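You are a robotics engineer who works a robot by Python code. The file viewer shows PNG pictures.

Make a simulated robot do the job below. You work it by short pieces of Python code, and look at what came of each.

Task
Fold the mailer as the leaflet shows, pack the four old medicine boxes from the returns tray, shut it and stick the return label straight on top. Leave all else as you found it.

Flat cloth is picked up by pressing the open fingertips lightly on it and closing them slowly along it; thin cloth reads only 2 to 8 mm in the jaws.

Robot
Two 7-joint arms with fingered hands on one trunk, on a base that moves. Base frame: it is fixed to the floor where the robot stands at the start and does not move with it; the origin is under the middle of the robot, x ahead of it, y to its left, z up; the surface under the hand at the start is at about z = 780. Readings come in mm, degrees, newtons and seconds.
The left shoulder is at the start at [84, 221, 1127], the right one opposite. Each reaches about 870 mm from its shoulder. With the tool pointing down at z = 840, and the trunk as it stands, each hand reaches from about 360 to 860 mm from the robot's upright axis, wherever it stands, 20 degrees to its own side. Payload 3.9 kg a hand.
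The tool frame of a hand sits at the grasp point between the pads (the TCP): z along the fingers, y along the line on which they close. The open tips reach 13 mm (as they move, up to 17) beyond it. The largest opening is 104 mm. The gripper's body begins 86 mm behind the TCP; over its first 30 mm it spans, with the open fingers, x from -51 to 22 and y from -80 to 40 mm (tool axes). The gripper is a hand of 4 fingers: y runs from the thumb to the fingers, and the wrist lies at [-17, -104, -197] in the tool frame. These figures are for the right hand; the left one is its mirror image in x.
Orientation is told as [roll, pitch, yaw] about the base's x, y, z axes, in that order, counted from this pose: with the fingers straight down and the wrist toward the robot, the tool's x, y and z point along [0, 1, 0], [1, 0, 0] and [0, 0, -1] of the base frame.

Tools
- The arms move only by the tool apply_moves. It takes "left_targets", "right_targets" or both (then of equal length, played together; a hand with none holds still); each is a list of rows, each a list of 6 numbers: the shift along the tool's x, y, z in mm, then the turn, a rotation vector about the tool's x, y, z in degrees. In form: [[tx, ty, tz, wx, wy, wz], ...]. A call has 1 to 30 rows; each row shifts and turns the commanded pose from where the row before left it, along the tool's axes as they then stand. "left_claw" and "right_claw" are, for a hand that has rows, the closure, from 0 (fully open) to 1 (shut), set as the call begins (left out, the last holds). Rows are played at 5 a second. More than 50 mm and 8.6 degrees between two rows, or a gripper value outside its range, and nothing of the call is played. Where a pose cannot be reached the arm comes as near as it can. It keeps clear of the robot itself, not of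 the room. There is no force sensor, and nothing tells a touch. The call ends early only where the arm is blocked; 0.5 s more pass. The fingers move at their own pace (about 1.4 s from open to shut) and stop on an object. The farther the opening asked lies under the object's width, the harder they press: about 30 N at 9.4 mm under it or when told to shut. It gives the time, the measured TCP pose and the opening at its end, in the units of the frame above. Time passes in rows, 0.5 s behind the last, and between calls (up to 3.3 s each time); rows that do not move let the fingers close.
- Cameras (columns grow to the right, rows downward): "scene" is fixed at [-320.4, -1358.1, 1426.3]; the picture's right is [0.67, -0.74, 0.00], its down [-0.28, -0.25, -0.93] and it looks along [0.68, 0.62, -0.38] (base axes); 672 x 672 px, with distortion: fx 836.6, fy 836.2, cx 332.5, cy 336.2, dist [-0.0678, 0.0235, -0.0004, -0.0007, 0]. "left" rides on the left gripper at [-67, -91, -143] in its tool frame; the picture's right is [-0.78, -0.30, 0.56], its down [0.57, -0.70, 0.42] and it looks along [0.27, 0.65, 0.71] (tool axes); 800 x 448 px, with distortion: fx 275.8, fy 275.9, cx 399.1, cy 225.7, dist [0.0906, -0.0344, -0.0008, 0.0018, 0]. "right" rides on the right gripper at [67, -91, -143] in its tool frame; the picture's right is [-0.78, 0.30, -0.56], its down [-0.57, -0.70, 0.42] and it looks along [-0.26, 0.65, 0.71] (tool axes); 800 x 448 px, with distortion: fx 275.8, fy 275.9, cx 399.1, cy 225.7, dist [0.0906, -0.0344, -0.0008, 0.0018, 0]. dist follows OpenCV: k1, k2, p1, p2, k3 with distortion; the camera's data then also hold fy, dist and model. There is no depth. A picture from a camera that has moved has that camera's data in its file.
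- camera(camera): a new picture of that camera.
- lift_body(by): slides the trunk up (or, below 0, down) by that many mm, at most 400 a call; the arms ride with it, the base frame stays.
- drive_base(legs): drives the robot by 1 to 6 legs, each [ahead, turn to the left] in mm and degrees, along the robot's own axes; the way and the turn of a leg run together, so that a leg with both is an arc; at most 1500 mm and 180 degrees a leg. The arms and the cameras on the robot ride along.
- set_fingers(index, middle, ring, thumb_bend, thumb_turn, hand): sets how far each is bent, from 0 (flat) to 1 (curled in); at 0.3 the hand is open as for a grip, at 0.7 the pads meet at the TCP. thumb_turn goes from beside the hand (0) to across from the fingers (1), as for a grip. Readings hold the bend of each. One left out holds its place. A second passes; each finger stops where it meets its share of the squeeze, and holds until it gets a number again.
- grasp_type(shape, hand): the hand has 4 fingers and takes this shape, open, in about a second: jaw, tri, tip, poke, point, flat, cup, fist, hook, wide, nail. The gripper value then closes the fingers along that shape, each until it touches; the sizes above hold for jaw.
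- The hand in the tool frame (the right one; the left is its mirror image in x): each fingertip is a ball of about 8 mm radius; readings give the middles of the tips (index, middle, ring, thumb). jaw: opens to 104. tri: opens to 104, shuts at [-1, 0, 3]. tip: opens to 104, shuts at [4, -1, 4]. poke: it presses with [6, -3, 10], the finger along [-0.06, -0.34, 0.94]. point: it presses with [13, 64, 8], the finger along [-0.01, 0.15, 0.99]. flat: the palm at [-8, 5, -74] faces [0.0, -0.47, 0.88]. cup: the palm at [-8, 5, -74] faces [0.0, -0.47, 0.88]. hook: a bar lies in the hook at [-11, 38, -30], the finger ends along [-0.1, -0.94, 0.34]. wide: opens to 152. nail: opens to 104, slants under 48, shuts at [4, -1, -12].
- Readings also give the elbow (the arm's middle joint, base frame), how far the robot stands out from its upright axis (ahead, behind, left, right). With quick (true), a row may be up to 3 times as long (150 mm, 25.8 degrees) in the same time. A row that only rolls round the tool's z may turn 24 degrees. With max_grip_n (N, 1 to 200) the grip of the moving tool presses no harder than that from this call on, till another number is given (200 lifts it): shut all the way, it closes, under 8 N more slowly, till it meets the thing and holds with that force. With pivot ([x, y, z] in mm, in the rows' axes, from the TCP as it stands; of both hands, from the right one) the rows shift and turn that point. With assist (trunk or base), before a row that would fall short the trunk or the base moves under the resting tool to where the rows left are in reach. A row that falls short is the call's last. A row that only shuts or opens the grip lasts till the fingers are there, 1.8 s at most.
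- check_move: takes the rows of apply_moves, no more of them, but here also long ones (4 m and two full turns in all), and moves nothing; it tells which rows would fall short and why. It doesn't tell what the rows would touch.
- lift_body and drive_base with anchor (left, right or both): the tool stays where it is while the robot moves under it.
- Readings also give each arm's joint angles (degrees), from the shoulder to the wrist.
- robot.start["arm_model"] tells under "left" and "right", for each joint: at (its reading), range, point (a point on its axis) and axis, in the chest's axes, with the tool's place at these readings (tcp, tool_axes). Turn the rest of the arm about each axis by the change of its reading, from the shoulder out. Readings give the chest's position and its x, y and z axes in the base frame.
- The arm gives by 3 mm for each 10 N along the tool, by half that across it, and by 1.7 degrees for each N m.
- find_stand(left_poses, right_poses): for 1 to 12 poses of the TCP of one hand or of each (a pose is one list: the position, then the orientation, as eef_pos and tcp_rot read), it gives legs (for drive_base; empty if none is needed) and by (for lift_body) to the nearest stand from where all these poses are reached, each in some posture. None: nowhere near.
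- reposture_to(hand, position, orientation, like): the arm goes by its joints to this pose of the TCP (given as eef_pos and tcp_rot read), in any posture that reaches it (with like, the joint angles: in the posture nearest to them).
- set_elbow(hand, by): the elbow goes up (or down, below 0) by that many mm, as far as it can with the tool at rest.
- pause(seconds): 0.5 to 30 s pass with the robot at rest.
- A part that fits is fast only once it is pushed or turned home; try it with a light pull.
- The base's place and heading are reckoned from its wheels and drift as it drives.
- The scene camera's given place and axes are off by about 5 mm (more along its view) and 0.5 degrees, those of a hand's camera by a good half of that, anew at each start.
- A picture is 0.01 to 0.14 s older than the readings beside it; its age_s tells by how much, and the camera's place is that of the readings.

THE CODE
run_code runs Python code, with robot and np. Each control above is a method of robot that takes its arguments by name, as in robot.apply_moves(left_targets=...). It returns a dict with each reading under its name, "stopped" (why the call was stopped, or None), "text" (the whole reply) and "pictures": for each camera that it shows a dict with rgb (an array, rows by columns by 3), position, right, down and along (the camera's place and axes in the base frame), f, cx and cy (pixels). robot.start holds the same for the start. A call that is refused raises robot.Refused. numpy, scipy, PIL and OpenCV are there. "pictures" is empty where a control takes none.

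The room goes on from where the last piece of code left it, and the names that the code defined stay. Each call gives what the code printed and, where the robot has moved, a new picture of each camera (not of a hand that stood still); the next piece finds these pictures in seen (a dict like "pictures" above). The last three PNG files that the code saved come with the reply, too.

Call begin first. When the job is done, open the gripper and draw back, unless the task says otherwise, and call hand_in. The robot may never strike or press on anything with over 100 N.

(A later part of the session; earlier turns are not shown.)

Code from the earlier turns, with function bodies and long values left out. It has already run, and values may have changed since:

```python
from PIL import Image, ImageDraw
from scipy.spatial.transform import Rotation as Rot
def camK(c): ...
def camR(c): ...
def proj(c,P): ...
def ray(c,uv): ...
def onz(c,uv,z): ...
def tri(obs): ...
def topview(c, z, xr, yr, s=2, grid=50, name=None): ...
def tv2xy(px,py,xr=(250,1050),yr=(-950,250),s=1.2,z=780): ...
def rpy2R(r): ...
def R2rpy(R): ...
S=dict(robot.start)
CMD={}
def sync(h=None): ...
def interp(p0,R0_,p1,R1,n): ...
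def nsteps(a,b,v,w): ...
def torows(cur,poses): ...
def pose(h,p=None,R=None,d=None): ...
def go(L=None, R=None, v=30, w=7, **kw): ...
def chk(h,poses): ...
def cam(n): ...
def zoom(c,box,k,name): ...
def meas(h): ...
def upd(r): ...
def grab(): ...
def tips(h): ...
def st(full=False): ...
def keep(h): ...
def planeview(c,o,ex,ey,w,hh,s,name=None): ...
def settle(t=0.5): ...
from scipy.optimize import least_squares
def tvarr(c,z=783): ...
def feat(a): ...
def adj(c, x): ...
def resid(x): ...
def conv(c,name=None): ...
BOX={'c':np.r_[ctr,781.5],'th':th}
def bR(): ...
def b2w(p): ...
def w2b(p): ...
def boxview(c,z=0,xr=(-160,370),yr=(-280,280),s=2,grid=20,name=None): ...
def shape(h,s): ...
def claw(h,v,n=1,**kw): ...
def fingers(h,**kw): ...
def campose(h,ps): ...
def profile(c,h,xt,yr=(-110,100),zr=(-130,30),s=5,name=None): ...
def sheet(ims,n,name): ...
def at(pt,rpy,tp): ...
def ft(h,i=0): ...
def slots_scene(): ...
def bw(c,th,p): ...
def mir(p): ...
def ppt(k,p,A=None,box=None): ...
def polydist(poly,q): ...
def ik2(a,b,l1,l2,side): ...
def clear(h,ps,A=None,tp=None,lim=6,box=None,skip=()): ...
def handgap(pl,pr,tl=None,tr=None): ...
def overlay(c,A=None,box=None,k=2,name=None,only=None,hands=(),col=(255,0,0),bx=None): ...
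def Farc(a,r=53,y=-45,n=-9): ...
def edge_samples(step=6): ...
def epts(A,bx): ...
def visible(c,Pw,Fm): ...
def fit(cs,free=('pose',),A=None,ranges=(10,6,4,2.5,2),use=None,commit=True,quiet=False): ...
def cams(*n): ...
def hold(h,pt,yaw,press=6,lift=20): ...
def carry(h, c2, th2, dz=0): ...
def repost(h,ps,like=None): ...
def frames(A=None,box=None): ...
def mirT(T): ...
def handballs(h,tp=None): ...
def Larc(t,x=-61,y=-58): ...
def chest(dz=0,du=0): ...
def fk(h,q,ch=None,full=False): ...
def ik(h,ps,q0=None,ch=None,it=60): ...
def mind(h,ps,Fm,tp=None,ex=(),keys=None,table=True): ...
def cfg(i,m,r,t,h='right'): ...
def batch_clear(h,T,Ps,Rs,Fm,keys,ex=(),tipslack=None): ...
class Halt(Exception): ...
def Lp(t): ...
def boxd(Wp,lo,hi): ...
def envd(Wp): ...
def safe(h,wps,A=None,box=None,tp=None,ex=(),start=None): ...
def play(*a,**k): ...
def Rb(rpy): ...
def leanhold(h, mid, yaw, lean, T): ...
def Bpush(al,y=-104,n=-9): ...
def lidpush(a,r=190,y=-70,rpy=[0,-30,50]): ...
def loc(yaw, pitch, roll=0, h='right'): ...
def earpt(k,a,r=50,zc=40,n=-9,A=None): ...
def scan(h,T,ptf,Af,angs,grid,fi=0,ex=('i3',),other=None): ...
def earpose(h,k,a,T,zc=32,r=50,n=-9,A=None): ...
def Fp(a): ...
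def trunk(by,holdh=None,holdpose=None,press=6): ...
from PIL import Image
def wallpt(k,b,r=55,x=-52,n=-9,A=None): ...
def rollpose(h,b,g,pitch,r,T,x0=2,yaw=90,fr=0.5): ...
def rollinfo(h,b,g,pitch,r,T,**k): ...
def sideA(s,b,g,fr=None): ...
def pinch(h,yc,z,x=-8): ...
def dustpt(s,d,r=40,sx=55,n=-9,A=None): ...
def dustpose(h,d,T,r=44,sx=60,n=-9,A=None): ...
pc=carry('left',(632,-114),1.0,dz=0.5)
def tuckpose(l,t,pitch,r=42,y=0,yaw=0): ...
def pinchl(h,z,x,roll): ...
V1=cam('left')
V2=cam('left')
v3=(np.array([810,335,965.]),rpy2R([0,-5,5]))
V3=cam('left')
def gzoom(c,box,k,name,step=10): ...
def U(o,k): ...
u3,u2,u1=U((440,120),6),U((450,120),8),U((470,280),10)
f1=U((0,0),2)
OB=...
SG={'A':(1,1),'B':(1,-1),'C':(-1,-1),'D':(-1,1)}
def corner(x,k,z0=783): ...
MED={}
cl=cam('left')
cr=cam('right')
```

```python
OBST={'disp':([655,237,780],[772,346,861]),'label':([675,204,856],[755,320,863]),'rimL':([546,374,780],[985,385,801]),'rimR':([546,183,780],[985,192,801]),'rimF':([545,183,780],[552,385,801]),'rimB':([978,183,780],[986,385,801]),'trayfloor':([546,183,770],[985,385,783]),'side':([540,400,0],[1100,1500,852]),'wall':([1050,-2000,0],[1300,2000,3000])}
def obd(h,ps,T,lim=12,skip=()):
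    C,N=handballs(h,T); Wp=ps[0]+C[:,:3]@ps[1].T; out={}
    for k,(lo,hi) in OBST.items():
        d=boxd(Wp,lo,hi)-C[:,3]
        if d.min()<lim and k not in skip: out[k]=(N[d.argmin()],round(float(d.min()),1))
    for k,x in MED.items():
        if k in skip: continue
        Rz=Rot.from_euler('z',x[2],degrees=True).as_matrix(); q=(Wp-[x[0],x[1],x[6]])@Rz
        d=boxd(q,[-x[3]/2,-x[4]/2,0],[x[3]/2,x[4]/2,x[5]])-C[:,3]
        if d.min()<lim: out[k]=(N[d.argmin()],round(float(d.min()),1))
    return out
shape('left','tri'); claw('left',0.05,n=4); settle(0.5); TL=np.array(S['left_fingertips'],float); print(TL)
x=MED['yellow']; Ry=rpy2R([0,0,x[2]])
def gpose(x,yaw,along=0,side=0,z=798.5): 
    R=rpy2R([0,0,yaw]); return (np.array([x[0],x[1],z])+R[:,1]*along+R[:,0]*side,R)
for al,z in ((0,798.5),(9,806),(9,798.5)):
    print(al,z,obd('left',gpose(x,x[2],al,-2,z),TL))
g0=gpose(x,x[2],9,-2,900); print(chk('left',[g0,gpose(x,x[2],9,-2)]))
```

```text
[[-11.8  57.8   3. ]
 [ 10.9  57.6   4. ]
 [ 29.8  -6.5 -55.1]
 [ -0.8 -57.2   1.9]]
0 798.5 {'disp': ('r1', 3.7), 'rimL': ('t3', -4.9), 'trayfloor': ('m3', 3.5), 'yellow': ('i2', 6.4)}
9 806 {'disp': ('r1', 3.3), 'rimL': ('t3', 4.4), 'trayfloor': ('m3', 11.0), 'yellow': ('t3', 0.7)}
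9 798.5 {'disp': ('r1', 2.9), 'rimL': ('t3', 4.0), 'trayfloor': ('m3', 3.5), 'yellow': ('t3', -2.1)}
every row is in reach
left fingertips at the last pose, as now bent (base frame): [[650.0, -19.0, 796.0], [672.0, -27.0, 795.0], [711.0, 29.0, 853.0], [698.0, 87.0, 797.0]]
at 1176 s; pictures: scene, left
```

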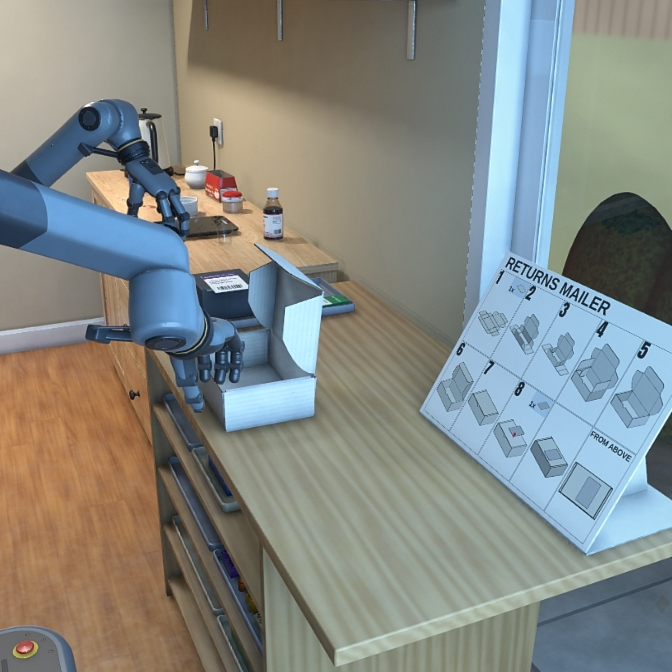

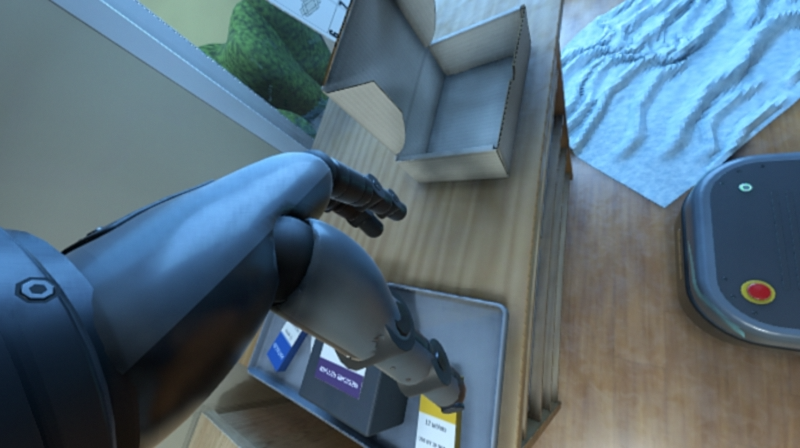

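```python
def gpose(x,yaw,along=0,side=0,z=798.5,roll=0): 
    R0=rpy2R([0,0,yaw]); return (np.array([x[0],x[1],z])+R0[:,1]*along+R0[:,0]*side,rpy2R([roll,0,yaw]))
def medover(c,names,box=None,k=2,name=None,hands=()):
    box=box or (0,0,c['rgb'].shape[1],c['rgb'].shape[0])
    im=overlay(c,box=box,k=k,only=(),hands=hands); d=ImageDraw.Draw(im)
    for n in names:
        x=MED[n]
        for e in ['AB','BC','CD','DA','Aa','Bb','Cc','Dd']:
            uv=(proj(c,np.array([corner(x,q,x[6]) for q in e]))+0.5-box[:2])*k
            if np.isfinite(uv).all(): d.line([tuple(uv[0]),tuple(uv[1])],fill=(255,0,0))
    if name: im.save(name)
    return im
print(obd('left',gpose(x,x[2],6.5,-3,798.5,4),TL))
go(L=gpose(x,x[2],6.5,-3,930,4),v=30); go(L=gpose(x,x[2],6.5,-3,822,4),v=20); settle(0.6); st(True)
cl=cam('left'); medover(cl,['yellow'],box=(300,130,620,448),k=4,name='a.png')
```

```text
{'disp': ('r1', 8.0), 'rimL': ('t3', 1.6), 'trayfloor': ('i3', 3.7), 'yellow': ('t3', 0.2)}
left [606.7 308.7 823.5] [  3.9  -0.1 -84.3] err [0.4 1.2 1.5] [-0.1  0.1  0.3] w 96.3 tri [0.33, 0.32, 0.95, 0.32, 0.97]
   joints [22.3, 50.4, -2.6, 77.4, 86.6, -94.1, -83.1] elbow [ 259.7  322.9 1009.4] 
   tips [[600.9, 250.1, 819.8], [623.5, 252.5, 820.4], [631.9, 317.9, 880.5], [600.3, 365.6, 821.5]]
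right [ 501.5 -398.5  947.9] [  0.1 -14.7  55.2] err [ 1.5  1.5 -2.1] [-0.2  0.3  0.2] w 36.7 jaw [0.55, 0.55, 0.55, 0.55, 1.0]
   joints [36.2, 122.2, -52.0, 129.8, 165.0, -28.9, -75.5] elbow [ 141.7 -590.1 1304. ] 
   tips [[509.8, -371.1, 950.4], [526.1, -381.3, 951.2], [542.9, -394.7, 955.0], [485.4, -420.5, 937.6]]
t 1179.8 base [16.0, -131.3, -23.0] chest [  69.1 -114.8 1165.4] stopped None
at 1180 s; pictures: scene, left, a.png
```

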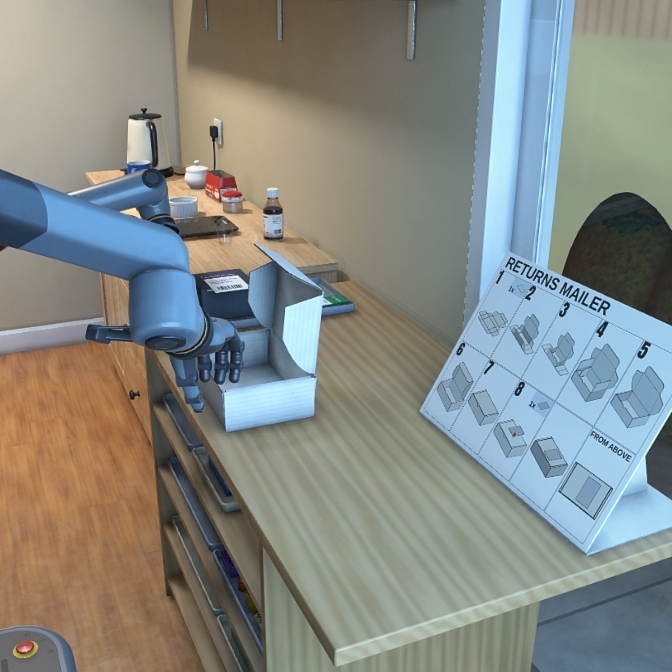

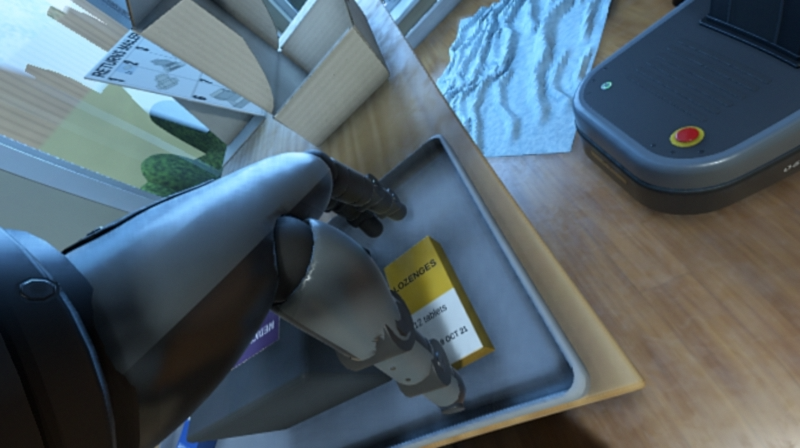

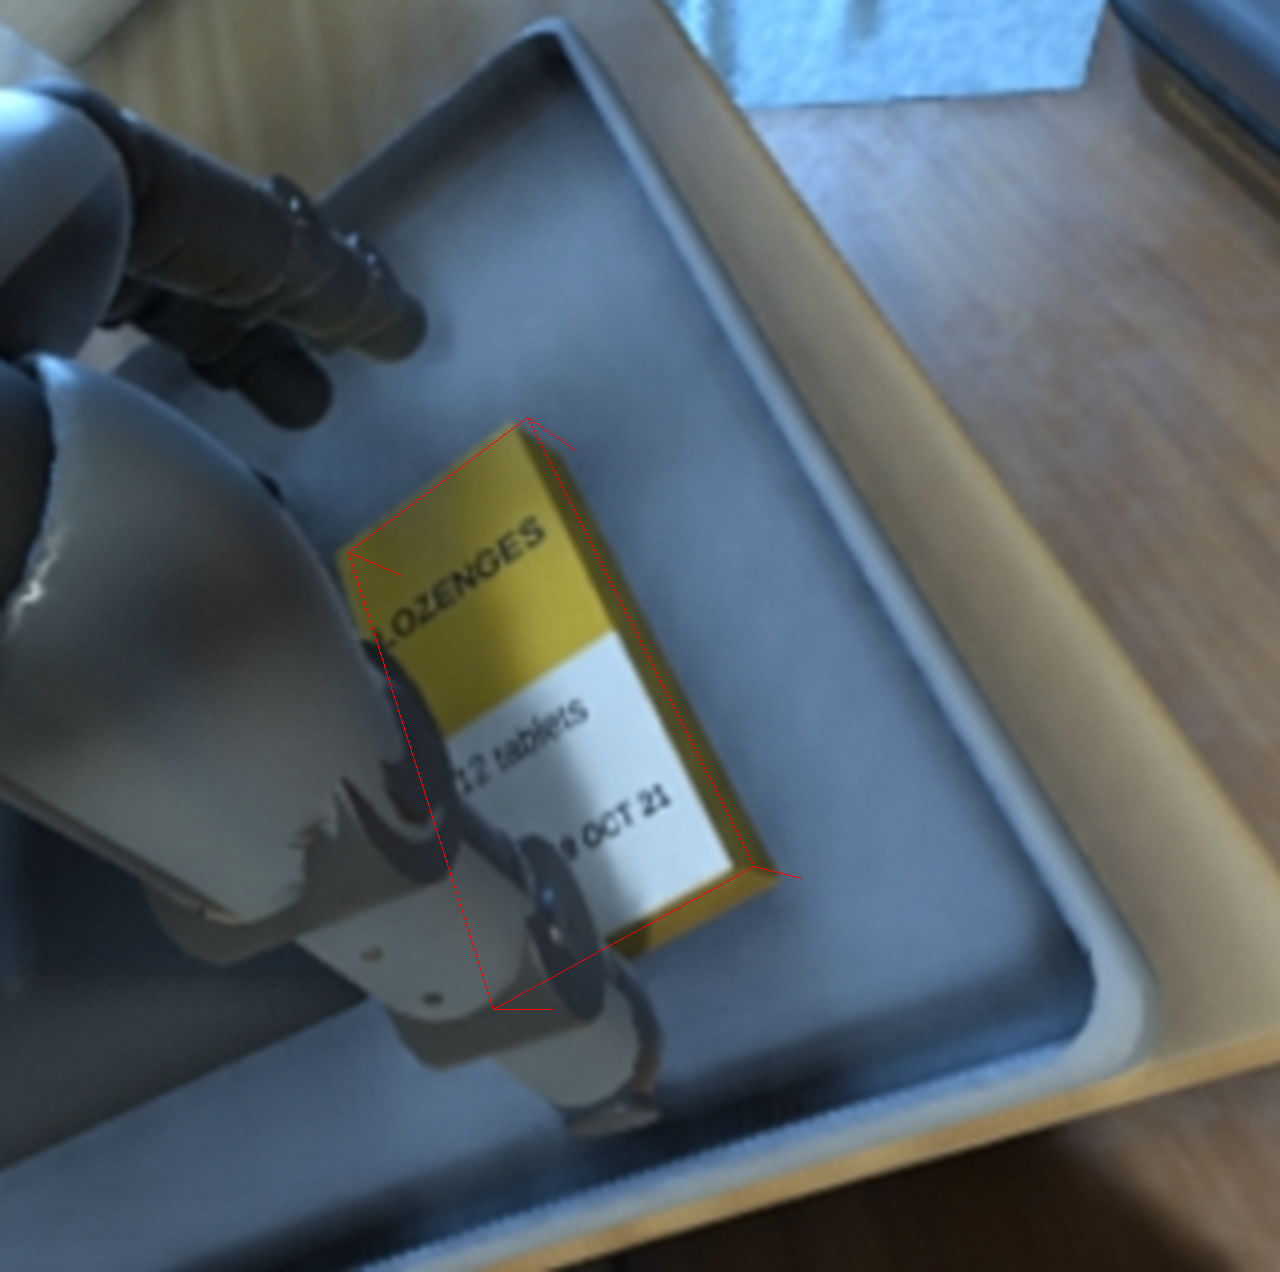

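```python
g=gpose(x,x[2],5,-1,797,4)
go(L=g,v=6); settle(0.5); print(tips('left'))
claw('left',0.5,n=5,max_grip_n=10); settle(0.8); st(); zg=meas('left')[0][2]; print(tips('left'))
go(L=pose('left',d=[-3,0,25]),v=6); go(L=pose('left',d=[-10,0,85]),v=20); settle(0.5); st()
cl=cam('left'); zoom(cl,(300,130,620,448),4,'a.png')
```

```text
[[604.2 248.8 794.1]
 [626.8 251.2 794.7]
 [635.3 316.5 854.8]
 [603.9 364.3 795.8]]
left [610.1 307.4 797.8] [  3.9  -0.1 -84.4] err [ 1.9 -1.8  0.8] [-0.1  0.1  0.2] w 77.1 tri [0.41, 0.41, 1.0, 0.4, 0.99]
right [ 501.6 -398.4  947.8] [  0.1 -14.7  55.2] err [ 1.6  1.6 -2.2] [-0.2  0.3  0.2] w 36.7 jaw [0.55, 0.55, 0.55, 0.55, 1.0]
t 1184.3 base [16.0, -131.3, -23.0] chest [  69.2 -114.8 1165.4] stopped None
[[604.4 262.9 792.5]
 [626.  263.7 794. ]
 [634.6 315.6 863.9]
 [606.2 353.3 794. ]]
left [595.9 310.  907.7] [  4.1   0.  -84.8] err [0.8 0.8 0.7] [ 0.  -0.1 -0.2] w 77.1 tri [0.41, 0.41, 1.0, 0.4, 0.99]
right [ 501.6 -398.6  947.8] [  0.1 -14.7  55.2] err [ 1.6  1.4 -2.2] [-0.2  0.3  0.2] w 36.7 jaw [0.55, 0.55, 0.55, 0.55, 1.0]
t 1187.6 base [16.0, -131.3, -23.0] chest [  69.1 -114.8 1165.4] stopped None
at 1188 s; pictures: scene, left, a.png
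```

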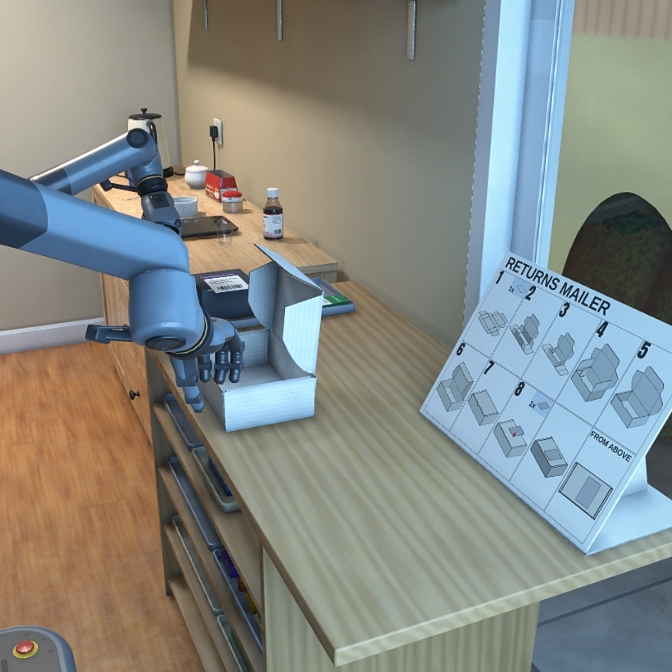

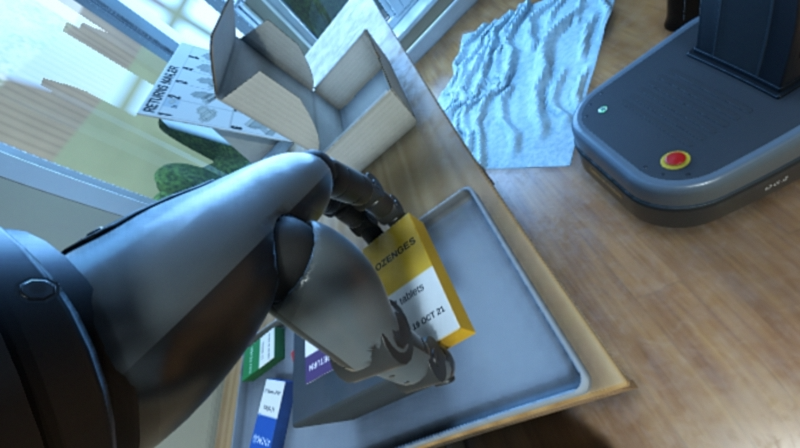

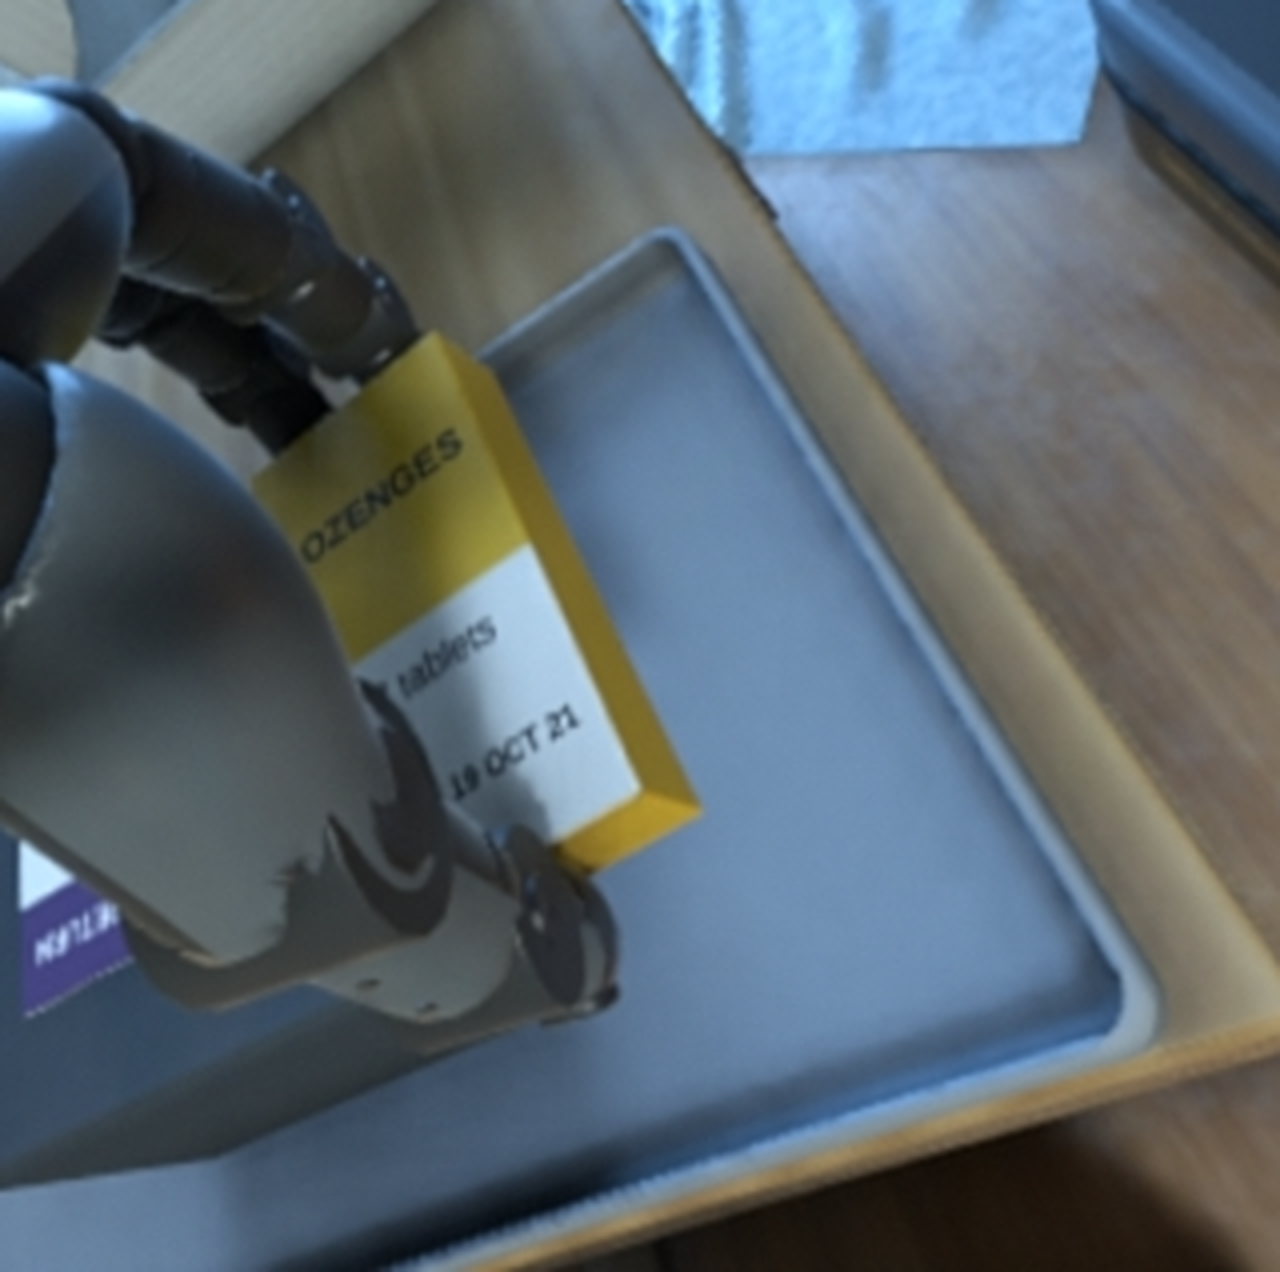

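```python
TL=np.array(S['left_fingertips'],float)
cs=cams(); fit(cs,('pose','lid','T','DL','DR'))
def plc(x,y,z,roll=0,yaw=0): return (b2w([x,y,z]),Rb([roll,0,yaw]))
w1=(np.array([570,90,915.]),rpy2R([4,0,-35])); w2=plc(-25,36,125,4); w3=plc(-5,36,85,4); w4=plc(-5,36,16,4)
print(safe('left',[w1,w2,w3],tp=TL),clear('left',w4,tp=TL,lim=15),chk('left',[w1,w2,w3,w4]),handgap(w2,CMD['right']))
go(L=[w1,w2,w3],v=25,w=6); settle(0.6); st()
cs=cams(); fit(cs,('pose',)); overlay(cs[1],k=2,name='a.png')
```

```text
fit [ 648.8 -115.8  781.5] -0.53 {'lid': np.float64(-5.5), 'T': np.float64(65.6), 'DL': np.float64(105.4), 'DR': np.float64(96.5)} n 697 {'lid': 8, 'T': 129, 'DL': 90, 'DR': 75} med 0.5
((2.6, 'DL', 'm1', 1), (42.6, 'disp', 'm3', 0)) {'floor': ('i3', 2.6), 'F': ('t2', 13.4), 'B': ('m1', 9.8), 'table': ('i3', 4.1)} every row is in reach
left fingertips at the last pose, as now bent (base frame): [[593.0, -363.0, 793.0], [603.0, -344.0, 795.0], [563.0, -309.0, 864.0], [514.0, -315.0, 795.0]] (191.8, 'cam', 'm1')
left [646.9 -78.2 866.1] [ 4.  -0.2 -0.8] err [ 2.8  1.5 -0.4] [-0.  -0.2 -0.3] w 77.1 tri [0.41, 0.41, 1.0, 0.4, 0.99]
right [ 501.6 -398.6  947.8] [  0.1 -14.7  55.2] err [ 1.6  1.4 -2.2] [-0.2  0.3  0.2] w 36.7 jaw [0.55, 0.55, 0.55, 0.55, 1.0]
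t 1192.6 base [16.0, -131.3, -23.0] chest [  68.1 -114.6 1164.1] stopped None
fit [ 647.7 -112.8  781.5] -0.25 {} n 497 {} med 0.51
at 1193 s; pictures: scene, left, a.png
```

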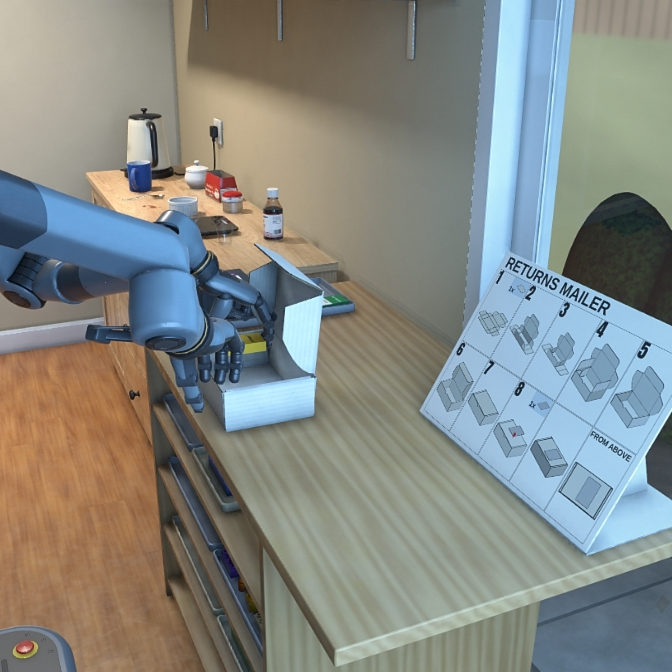

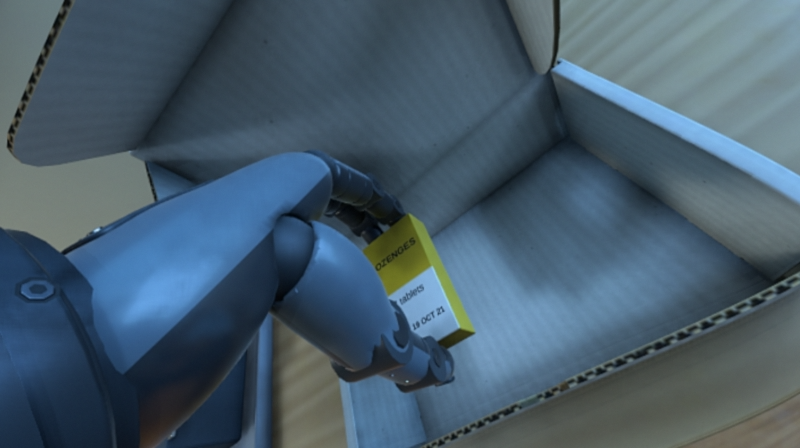

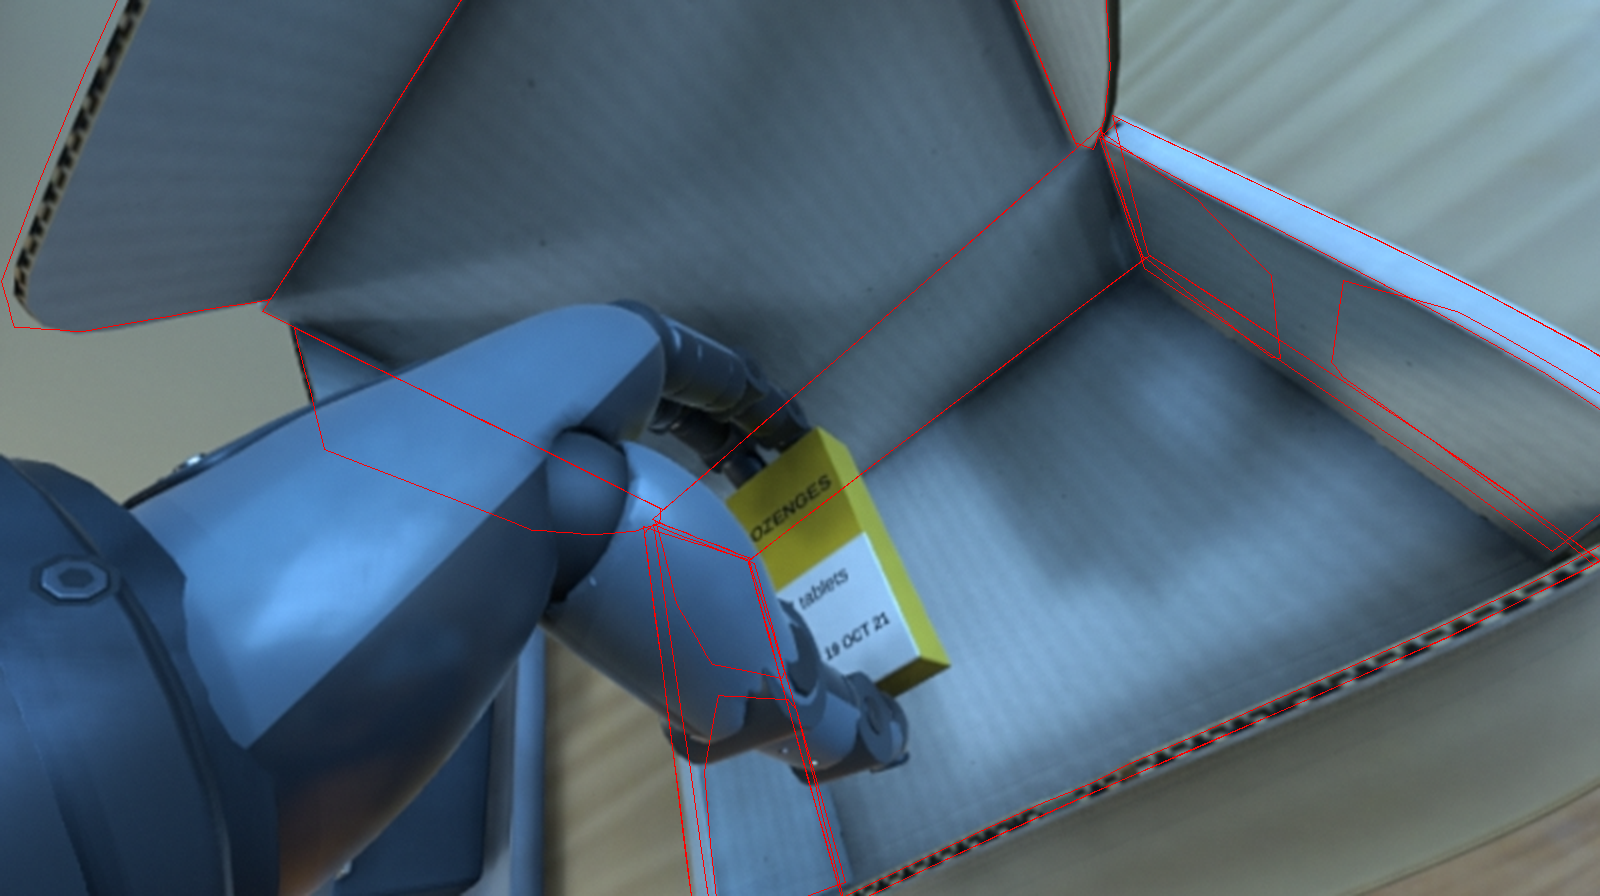

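```python
go(L=plc(-7,35,30,4),v=12); go(L=plc(-7,35,15.5,4),v=4); settle(0.5); st(); print(w2b(meas('left')[0]))
claw('left',0.13,n=4); settle(0.6); print(w2b(tips('left')).round(0).tolist())
go(L=plc(-7,35,45,4),v=8); go(L=[plc(-7,35,88,4),plc(-50,30,125,4)],v=18); settle(0.5)
cs=cams(); fit(cs,('pose','lid','DL')); boxview(cs[1],z=18,xr=(-100,100),yr=(-130,130),s=4,name='a.png')
```

```text
left [641.7 -77.2 796.7] [ 4.  -0.1 -0.2] err [ 0.8  0.5 -0.3] [-0.  -0.1  0. ] w 77.1 tri [0.41, 0.41, 1.0, 0.4, 0.99]
right [ 501.6 -398.6  947.8] [  0.1 -14.7  55.2] err [ 1.6  1.4 -2.2] [-0.2  0.3  0.2] w 36.7 jaw [0.55, 0.55, 0.55, 0.55, 1.0]
t 1195.7 base [16.0, -131.3, -23.0] chest [  68.1 -114.7 1164.1] stopped None
[-6.2 35.5 15.2]
[[46.0, 24.0, 10.0], [46.0, 47.0, 12.0], [-13.0, 62.0, 71.0], [-61.0, 35.0, 13.0]]
fit [ 648.  -114.1  781.5] -0.69 {'lid': np.float64(-5.5), 'DL': np.float64(98.6)} n 590 {'lid': 7, 'DL': 36} med 0.58
at 1202 s; pictures: scene, left, a.png
```

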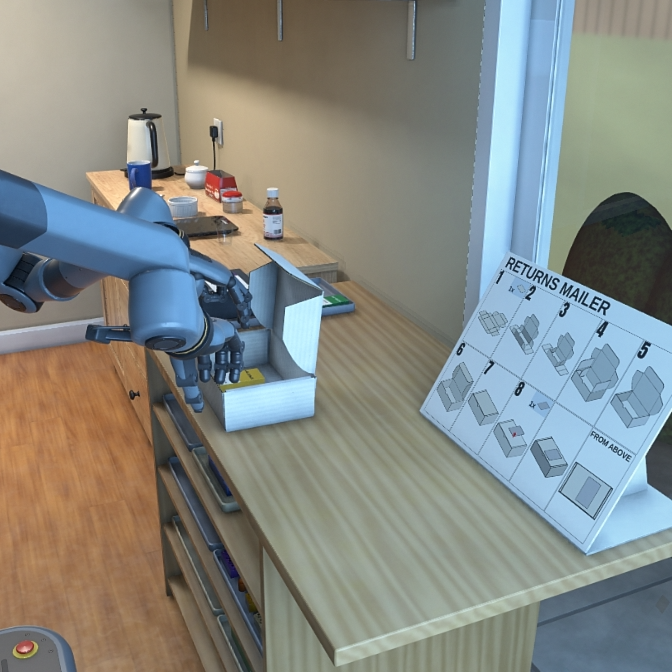

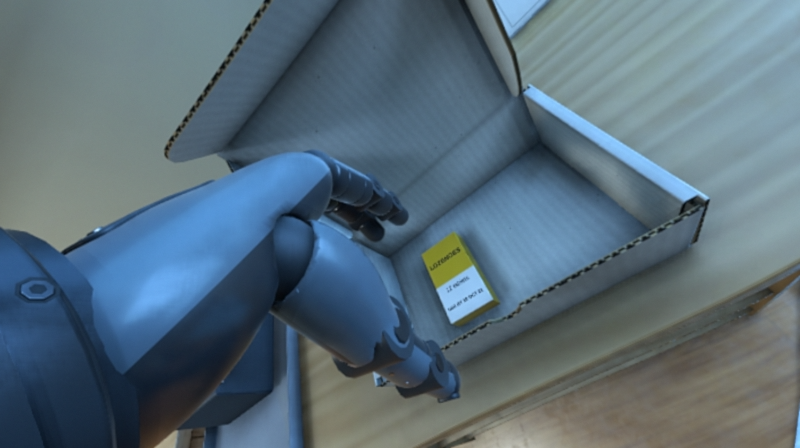

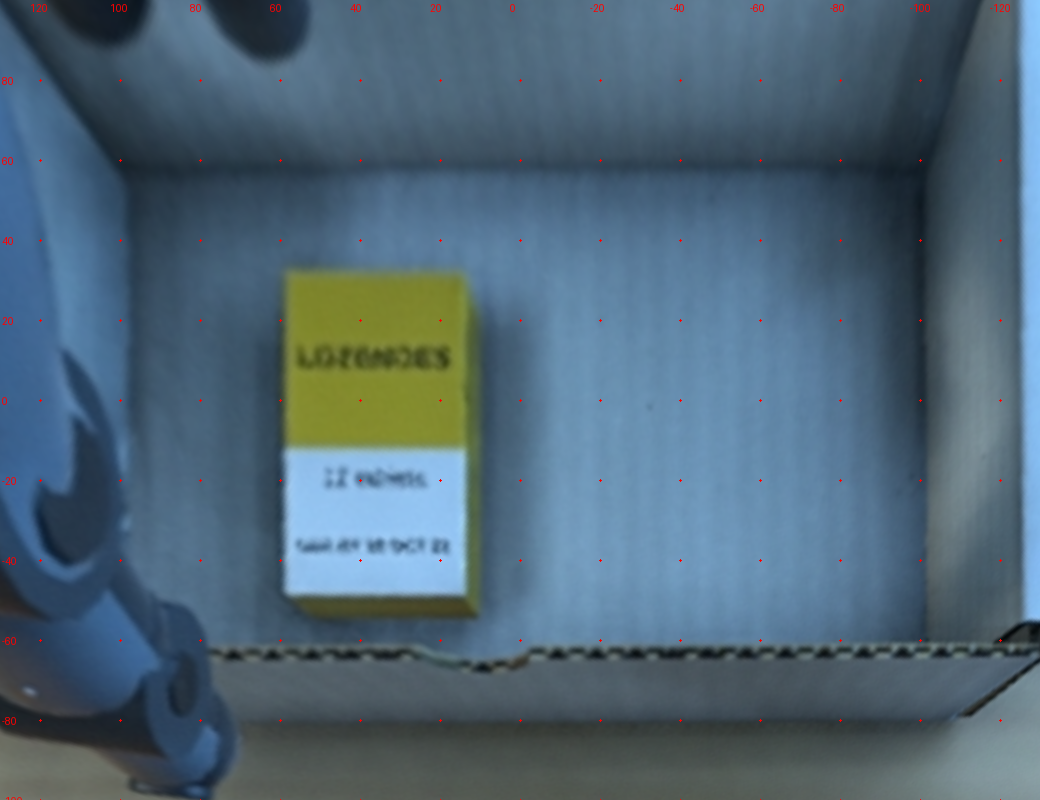

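```python
del MED['yellow']
topview(cl,0,(-500,600),(-1000,400),s=0.8,grid=100,name='a.png')
def vchest(u,v,z,hd=0): return np.array([u,v,z]),Rot.from_euler('z',hd-1,degrees=True).as_matrix()@chest()[1]
print(chest())
tg={'green':(np.array([930,226,798.]),rpy2R([0,0,-85.4])),'greenup':(np.array([930,226,900.]),rpy2R([0,0,-85.4])),'blue':(np.array([905,314,798.]),rpy2R([0,0,-21])),'red':(np.array([825,277,798.]),rpy2R([0,0,-69])),'mail':plc(-5,-48,16),'mail2':plc(-50,30,125)}
for stand in [(215,30,1080),(240,30,1080),(240,30,1130),(240,80,1100)]:
    print(stand)
    for k,p in tg.items():
        q,e=ik('left',p,[25,45,-30,90,45,-70,0],ch=vchest(*stand)); print('  ',k,q.round(0),round(e,1))
```

```text
(array([  67.9, -114.7, 1164.6]), array([[ 1., -0.,  0.],
       [ 0.,  1., -0.],
       [ 0.,  0.,  1.]]))
(215, 30, 1080)
   green [ 75.  25. -37.  21.  91. -84. -83.] 2.4
   greenup [ 76.  31. -30.  35.  87. -93. -71.] 0.2
   blue [ 35.  43. -22.  85.  51. -67.   3.] 0.0
   red [ 35.  50. -21.  90.  84. -78. -44.] 0.0
   mail [  38.   -8.  -66.   95.   -5. -105.   74.] 0.0
   mail2 [  75.   22.  -72.  129.   44. -113.  109.] 0.0
(240, 30, 1080)
   green [ 61.  33. -31.  50.  87. -85. -70.] 0.3
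   greenup [ 66.  37. -28.  55.  89. -93. -62.] 0.1
   blue [ 31.  45. -20.  93.  50. -68.   5.] 0.0
   red [ 30.  52. -19.  97.  84. -77. -41.] 0.0
   mail [  35.   -9.  -68.   97.   -8. -107.   75.] 0.0
   mail2 [  81.   23.  -75.  133.   50. -112.  116.] 0.1
(240, 30, 1130)
   green [ 60.  30. -33.  42.  87. -81. -76.] 0.1
   greenup [ 63.  36. -29.  54.  88. -89. -65.] 0.1
   blue [ 28.  43. -22.  89.  48. -63.   3.] 0.3
   red [ 28.  50. -22.  94.  82. -73. -45.] 0.0
   mail [  29.   -8.  -70.   93.  -13. -100.   75.] 0.0
   mail2 [   8.  -17.  -65.  115.  -37. -112.   47.] 0.1
(240, 80, 1100)
   green [ 60.  29. -33.  50.  85. -81. -66.] 0.2
   greenup [ 65.  33. -30.  58.  87. -89. -58.] 0.0
   blue [ 31.  40. -25.  93.  44. -67.  10.] 0.0
   red [ 30.  48. -24.  99.  79. -74. -37.] 0.3
   mail [  37.  -17.  -69.   84.   -8. -102.   78.] 0.2
   mail2 [  16.  -21.  -65.  109.  -33. -113.   53.] 13.0
at 1202 s; pictures: a.png
```

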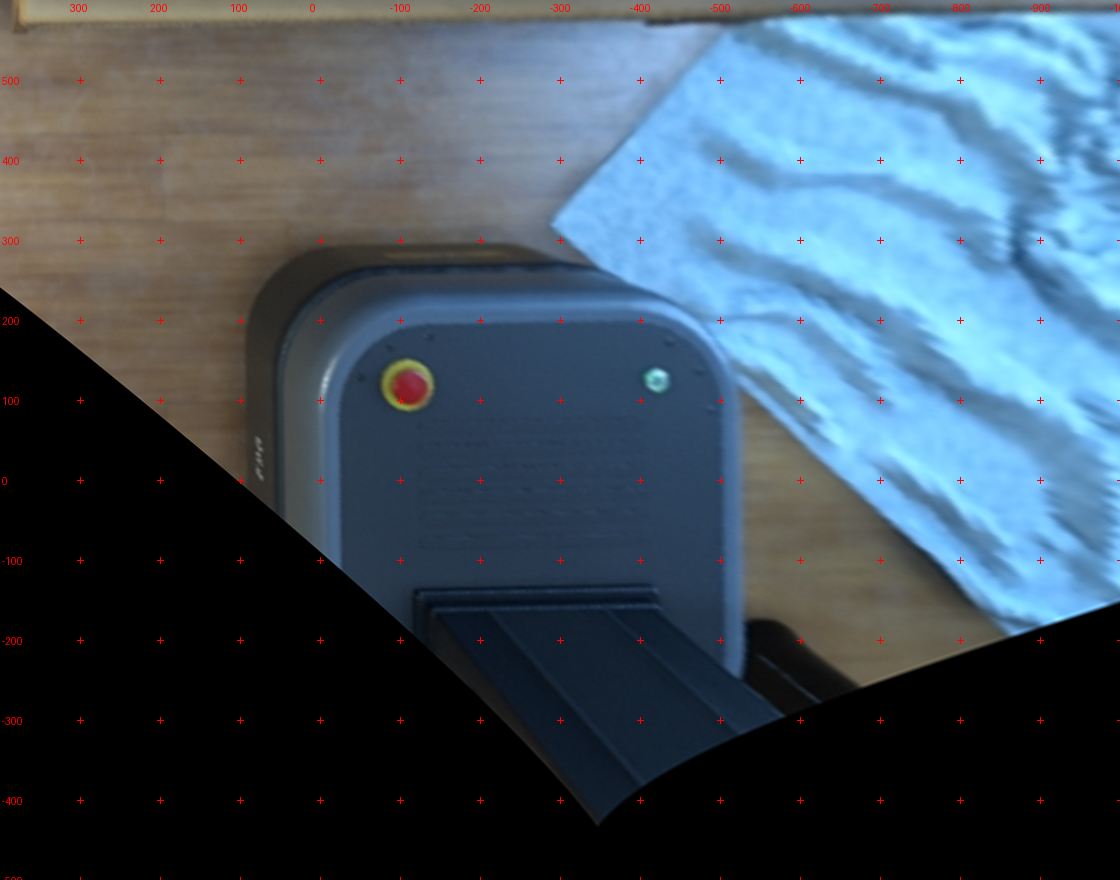

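```python
B0=dict(BOX)
for c_,th_ in [((780,-20),-12),((790,-30),-5),((760,-30),-15)]:
    BOX['c']=np.array([*c_,781.5]); BOX['th']=th_; print(c_,th_)
    for p in (plc(-5,-48,16),plc(-5,-48,88),plc(-50,0,125)):
        q,e=ik('left',p,[25,45,-30,90,45,-70,0],ch=vchest(240,30,1130)); print('  ',q.round(0),round(e,1))
BOX.update(B0)
TR=np.array(S['right_fingertips'],float)
r1=pinchl('right',105,-58,-12); r2=pinchl('right',42,-30,-8)
l_out=(np.array([480,150,960.]),rpy2R([0,-15,-25]))
print(safe('left',[plc(-100,40,140),l_out],tp=np.array(S['left_fingertips'],float)),safe('right',[r1,r2],tp=TR),clear('right',r2,tp=TR,lim=15))
Rz=Rot.from_euler('z',-10-BOX['th'],degrees=True).as_matrix(); pe=(np.array([780,-25,782.])+Rz@(r2[0]-BOX['c']),Rz@r2[1])
print(chk('right',[r1,r2,pe]))
```

```text
(780, -20) -12
   [ 33.   9. -56.  98.   3. -85.  55.] 0.0
   [ 41.  10. -53. 104.  10. -94.  56.] 0.0
   [  38.   19.  -50.  120.   13. -102.   56.] 0.0
(790, -30) -5
   [ 36.   5. -55.  91.   0. -86.  61.] 0.0
   [ 44.   6. -53.  97.   7. -96.  62.] 0.0
   [  40.   14.  -51.  115.   10. -105.   62.] 0.0
(760, -30) -15
   [ 32.   9. -58. 101.   2. -85.  54.] 0.0
   [ 40.  10. -55. 107.   9. -95.  56.] 0.0
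   [  37.   19.  -52.  123.   13. -102.   55.] 0.0
((48.5, 'DL', 'm2', 0), (154.8, 'tray', 'm3', 1)) ((14.6, 'F', 'i3', 1), (249.1, 'leaf', 'r3', 1)) {}
every row is in reach
right fingertips at the last pose, as now bent (base frame): [[623.0, -388.0, 817.0], [640.0, -398.0, 820.0], [657.0, -410.0, 827.0], [599.0, -440.0, 820.0]]
at 1202 s; pictures: scene
```

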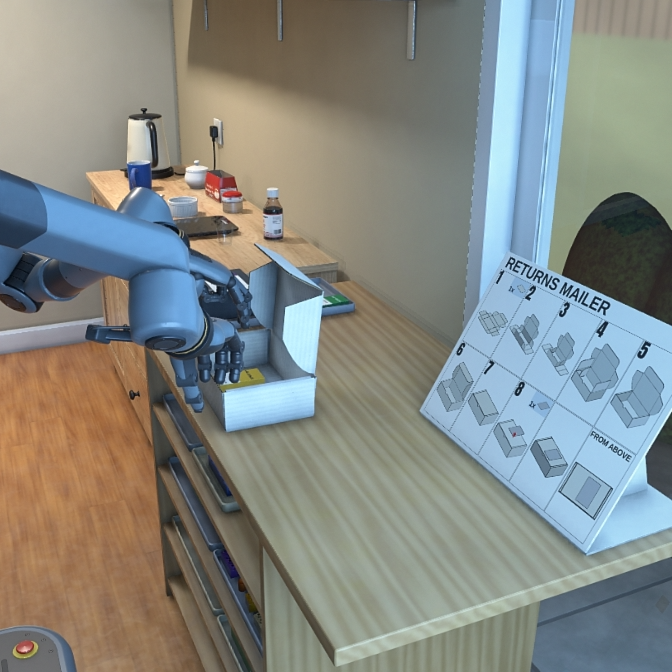

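```python
go(L=[plc(-100,40,140),l_out],v=25)
go(R=r1,v=25); go(R=r2,v=12); claw('right',1.0,n=4,max_grip_n=18); settle(0.5)
pc=carry('right',(780,-25),-10,dz=0.5)
go(R=pc,v=10,w=2); settle(0.5)
claw('right',0.62,n=4,max_grip_n=200); settle(0.5)
BOX['c']=np.array([780,-25,781.5]); BOX['th']=-10.
go(R=pose('right',d=[-18,0,70]),v=15); settle(0.5)
cs=cams(); fit(cs,('pose','lid'),ranges=(20,14,10,6,4,2.5,2)); st(True)
overlay(cs[0],box=(140,170,440,450),k=4,name='a.png')
```

```text
Traceback (most recent call last):
  File "code148", line 1, in <module>
    go(L=[plc(-100,40,140),l_out],v=25)
    ~~^^^^^^^^^^^^^^^^^^^^^^^^^^^^^^^^^
  File "code4", line 64, in go
    return play(T.get('left'),T.get('right'),**kw)
  File "code49", line 21, in play
    r=_play(*a,**k)
  File "code48", line 13, in play
    if 'fall short' in tx or 'in reach' not in tx: raise Halt('not played (chunk %d): '%i+tx[:500])
                                                   ^^^^^^^^^^^^^^^^^^^^^^^^^^^^^^^^^^^^^^^^^^^^^^^^
Halt: not played (chunk 0): left hand would fall short: row 9, 10, 11, 12, 13 (row 9: the arm would meet the robot's body; short by 11.0 mm and 1.0 degrees; another posture of the arm reaches the last pose; with assist the robot looks for a place from which the rows are in reach)
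left fingertips at the last pose, as now bent (base frame): [[525.0, -105.0, 970.0], [543.0, -90.0, 970.0], [509.0, -23.0, 1010.0], [466.0, -19.0, 943.0]]
at 1202 s; pictures: scene
```

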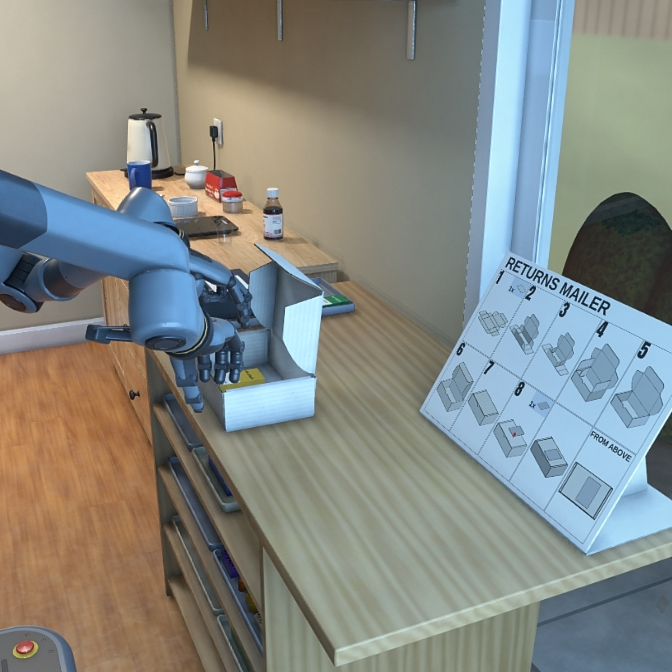

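```python
l_out=(np.array([560,200,960.]),rpy2R([0,-5,-45]))
go(L=[plc(-85,40,140),l_out],v=25)
go(R=r1,v=25); go(R=r2,v=12); claw('right',1.0,n=4,max_grip_n=18); settle(0.5)
pc=carry('right',(780,-25),-10,dz=0.5)
go(R=pc,v=10,w=2); settle(0.5)
claw('right',0.62,n=4,max_grip_n=200); settle(0.5)
BOX['c']=np.array([780,-25,781.5]); BOX['th']=-10.
go(R=pose('right',d=[-18,0,70]),v=15); settle(0.5)
cs=cams(); fit(cs,('pose','lid'),ranges=(20,14,10,6,4,2.5,2)); st(True)
overlay(cs[0],box=(140,170,440,450),k=4,name='a.png')
```

```text
fit [785.7 -31.4 781.5] -13.14 {'lid': np.float64(-5.0)} n 608 {'lid': 9} med 0.62
left [560.4 202.5 960.1] [  0.1  -5.2 -45. ] err [0.4 2.5 0.1] [-0.1 -0.2  0. ] w 89.3 tri [0.35, 0.35, 0.95, 0.36, 0.98]
   joints [4.7, 46.0, 13.7, 124.5, 74.1, -87.1, -19.8] elbow [178.4 323.  969.7] 
   tips [[589.3, 157.1, 960.3], [605.4, 173.0, 961.1], [573.3, 232.0, 1013.1], [521.6, 240.3, 952.6]]
right [ 711.8 -129.9  892.6] [-7.9  0.3 80. ] err [-1.2  0.2 -1.4] [-0.3  0.2 -0. ] w 37.9 jaw [0.55, 0.55, 0.55, 0.56, 1.0]
   joints [65.2, 43.6, -62.4, 87.5, 87.8, -54.0, -31.2] elbow [ 416.6 -457.7 1108.6] 
   tips [[707.9, -102.2, 886.9], [727.4, -105.4, 889.9], [747.8, -107.7, 897.1], [706.6, -157.2, 890.4]]
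t 1220.2 base [16.0, -131.3, -23.0] chest [  69.3 -113.9 1162.9] stopped None
at 1220 s; pictures: scene, right, left, a.png
```

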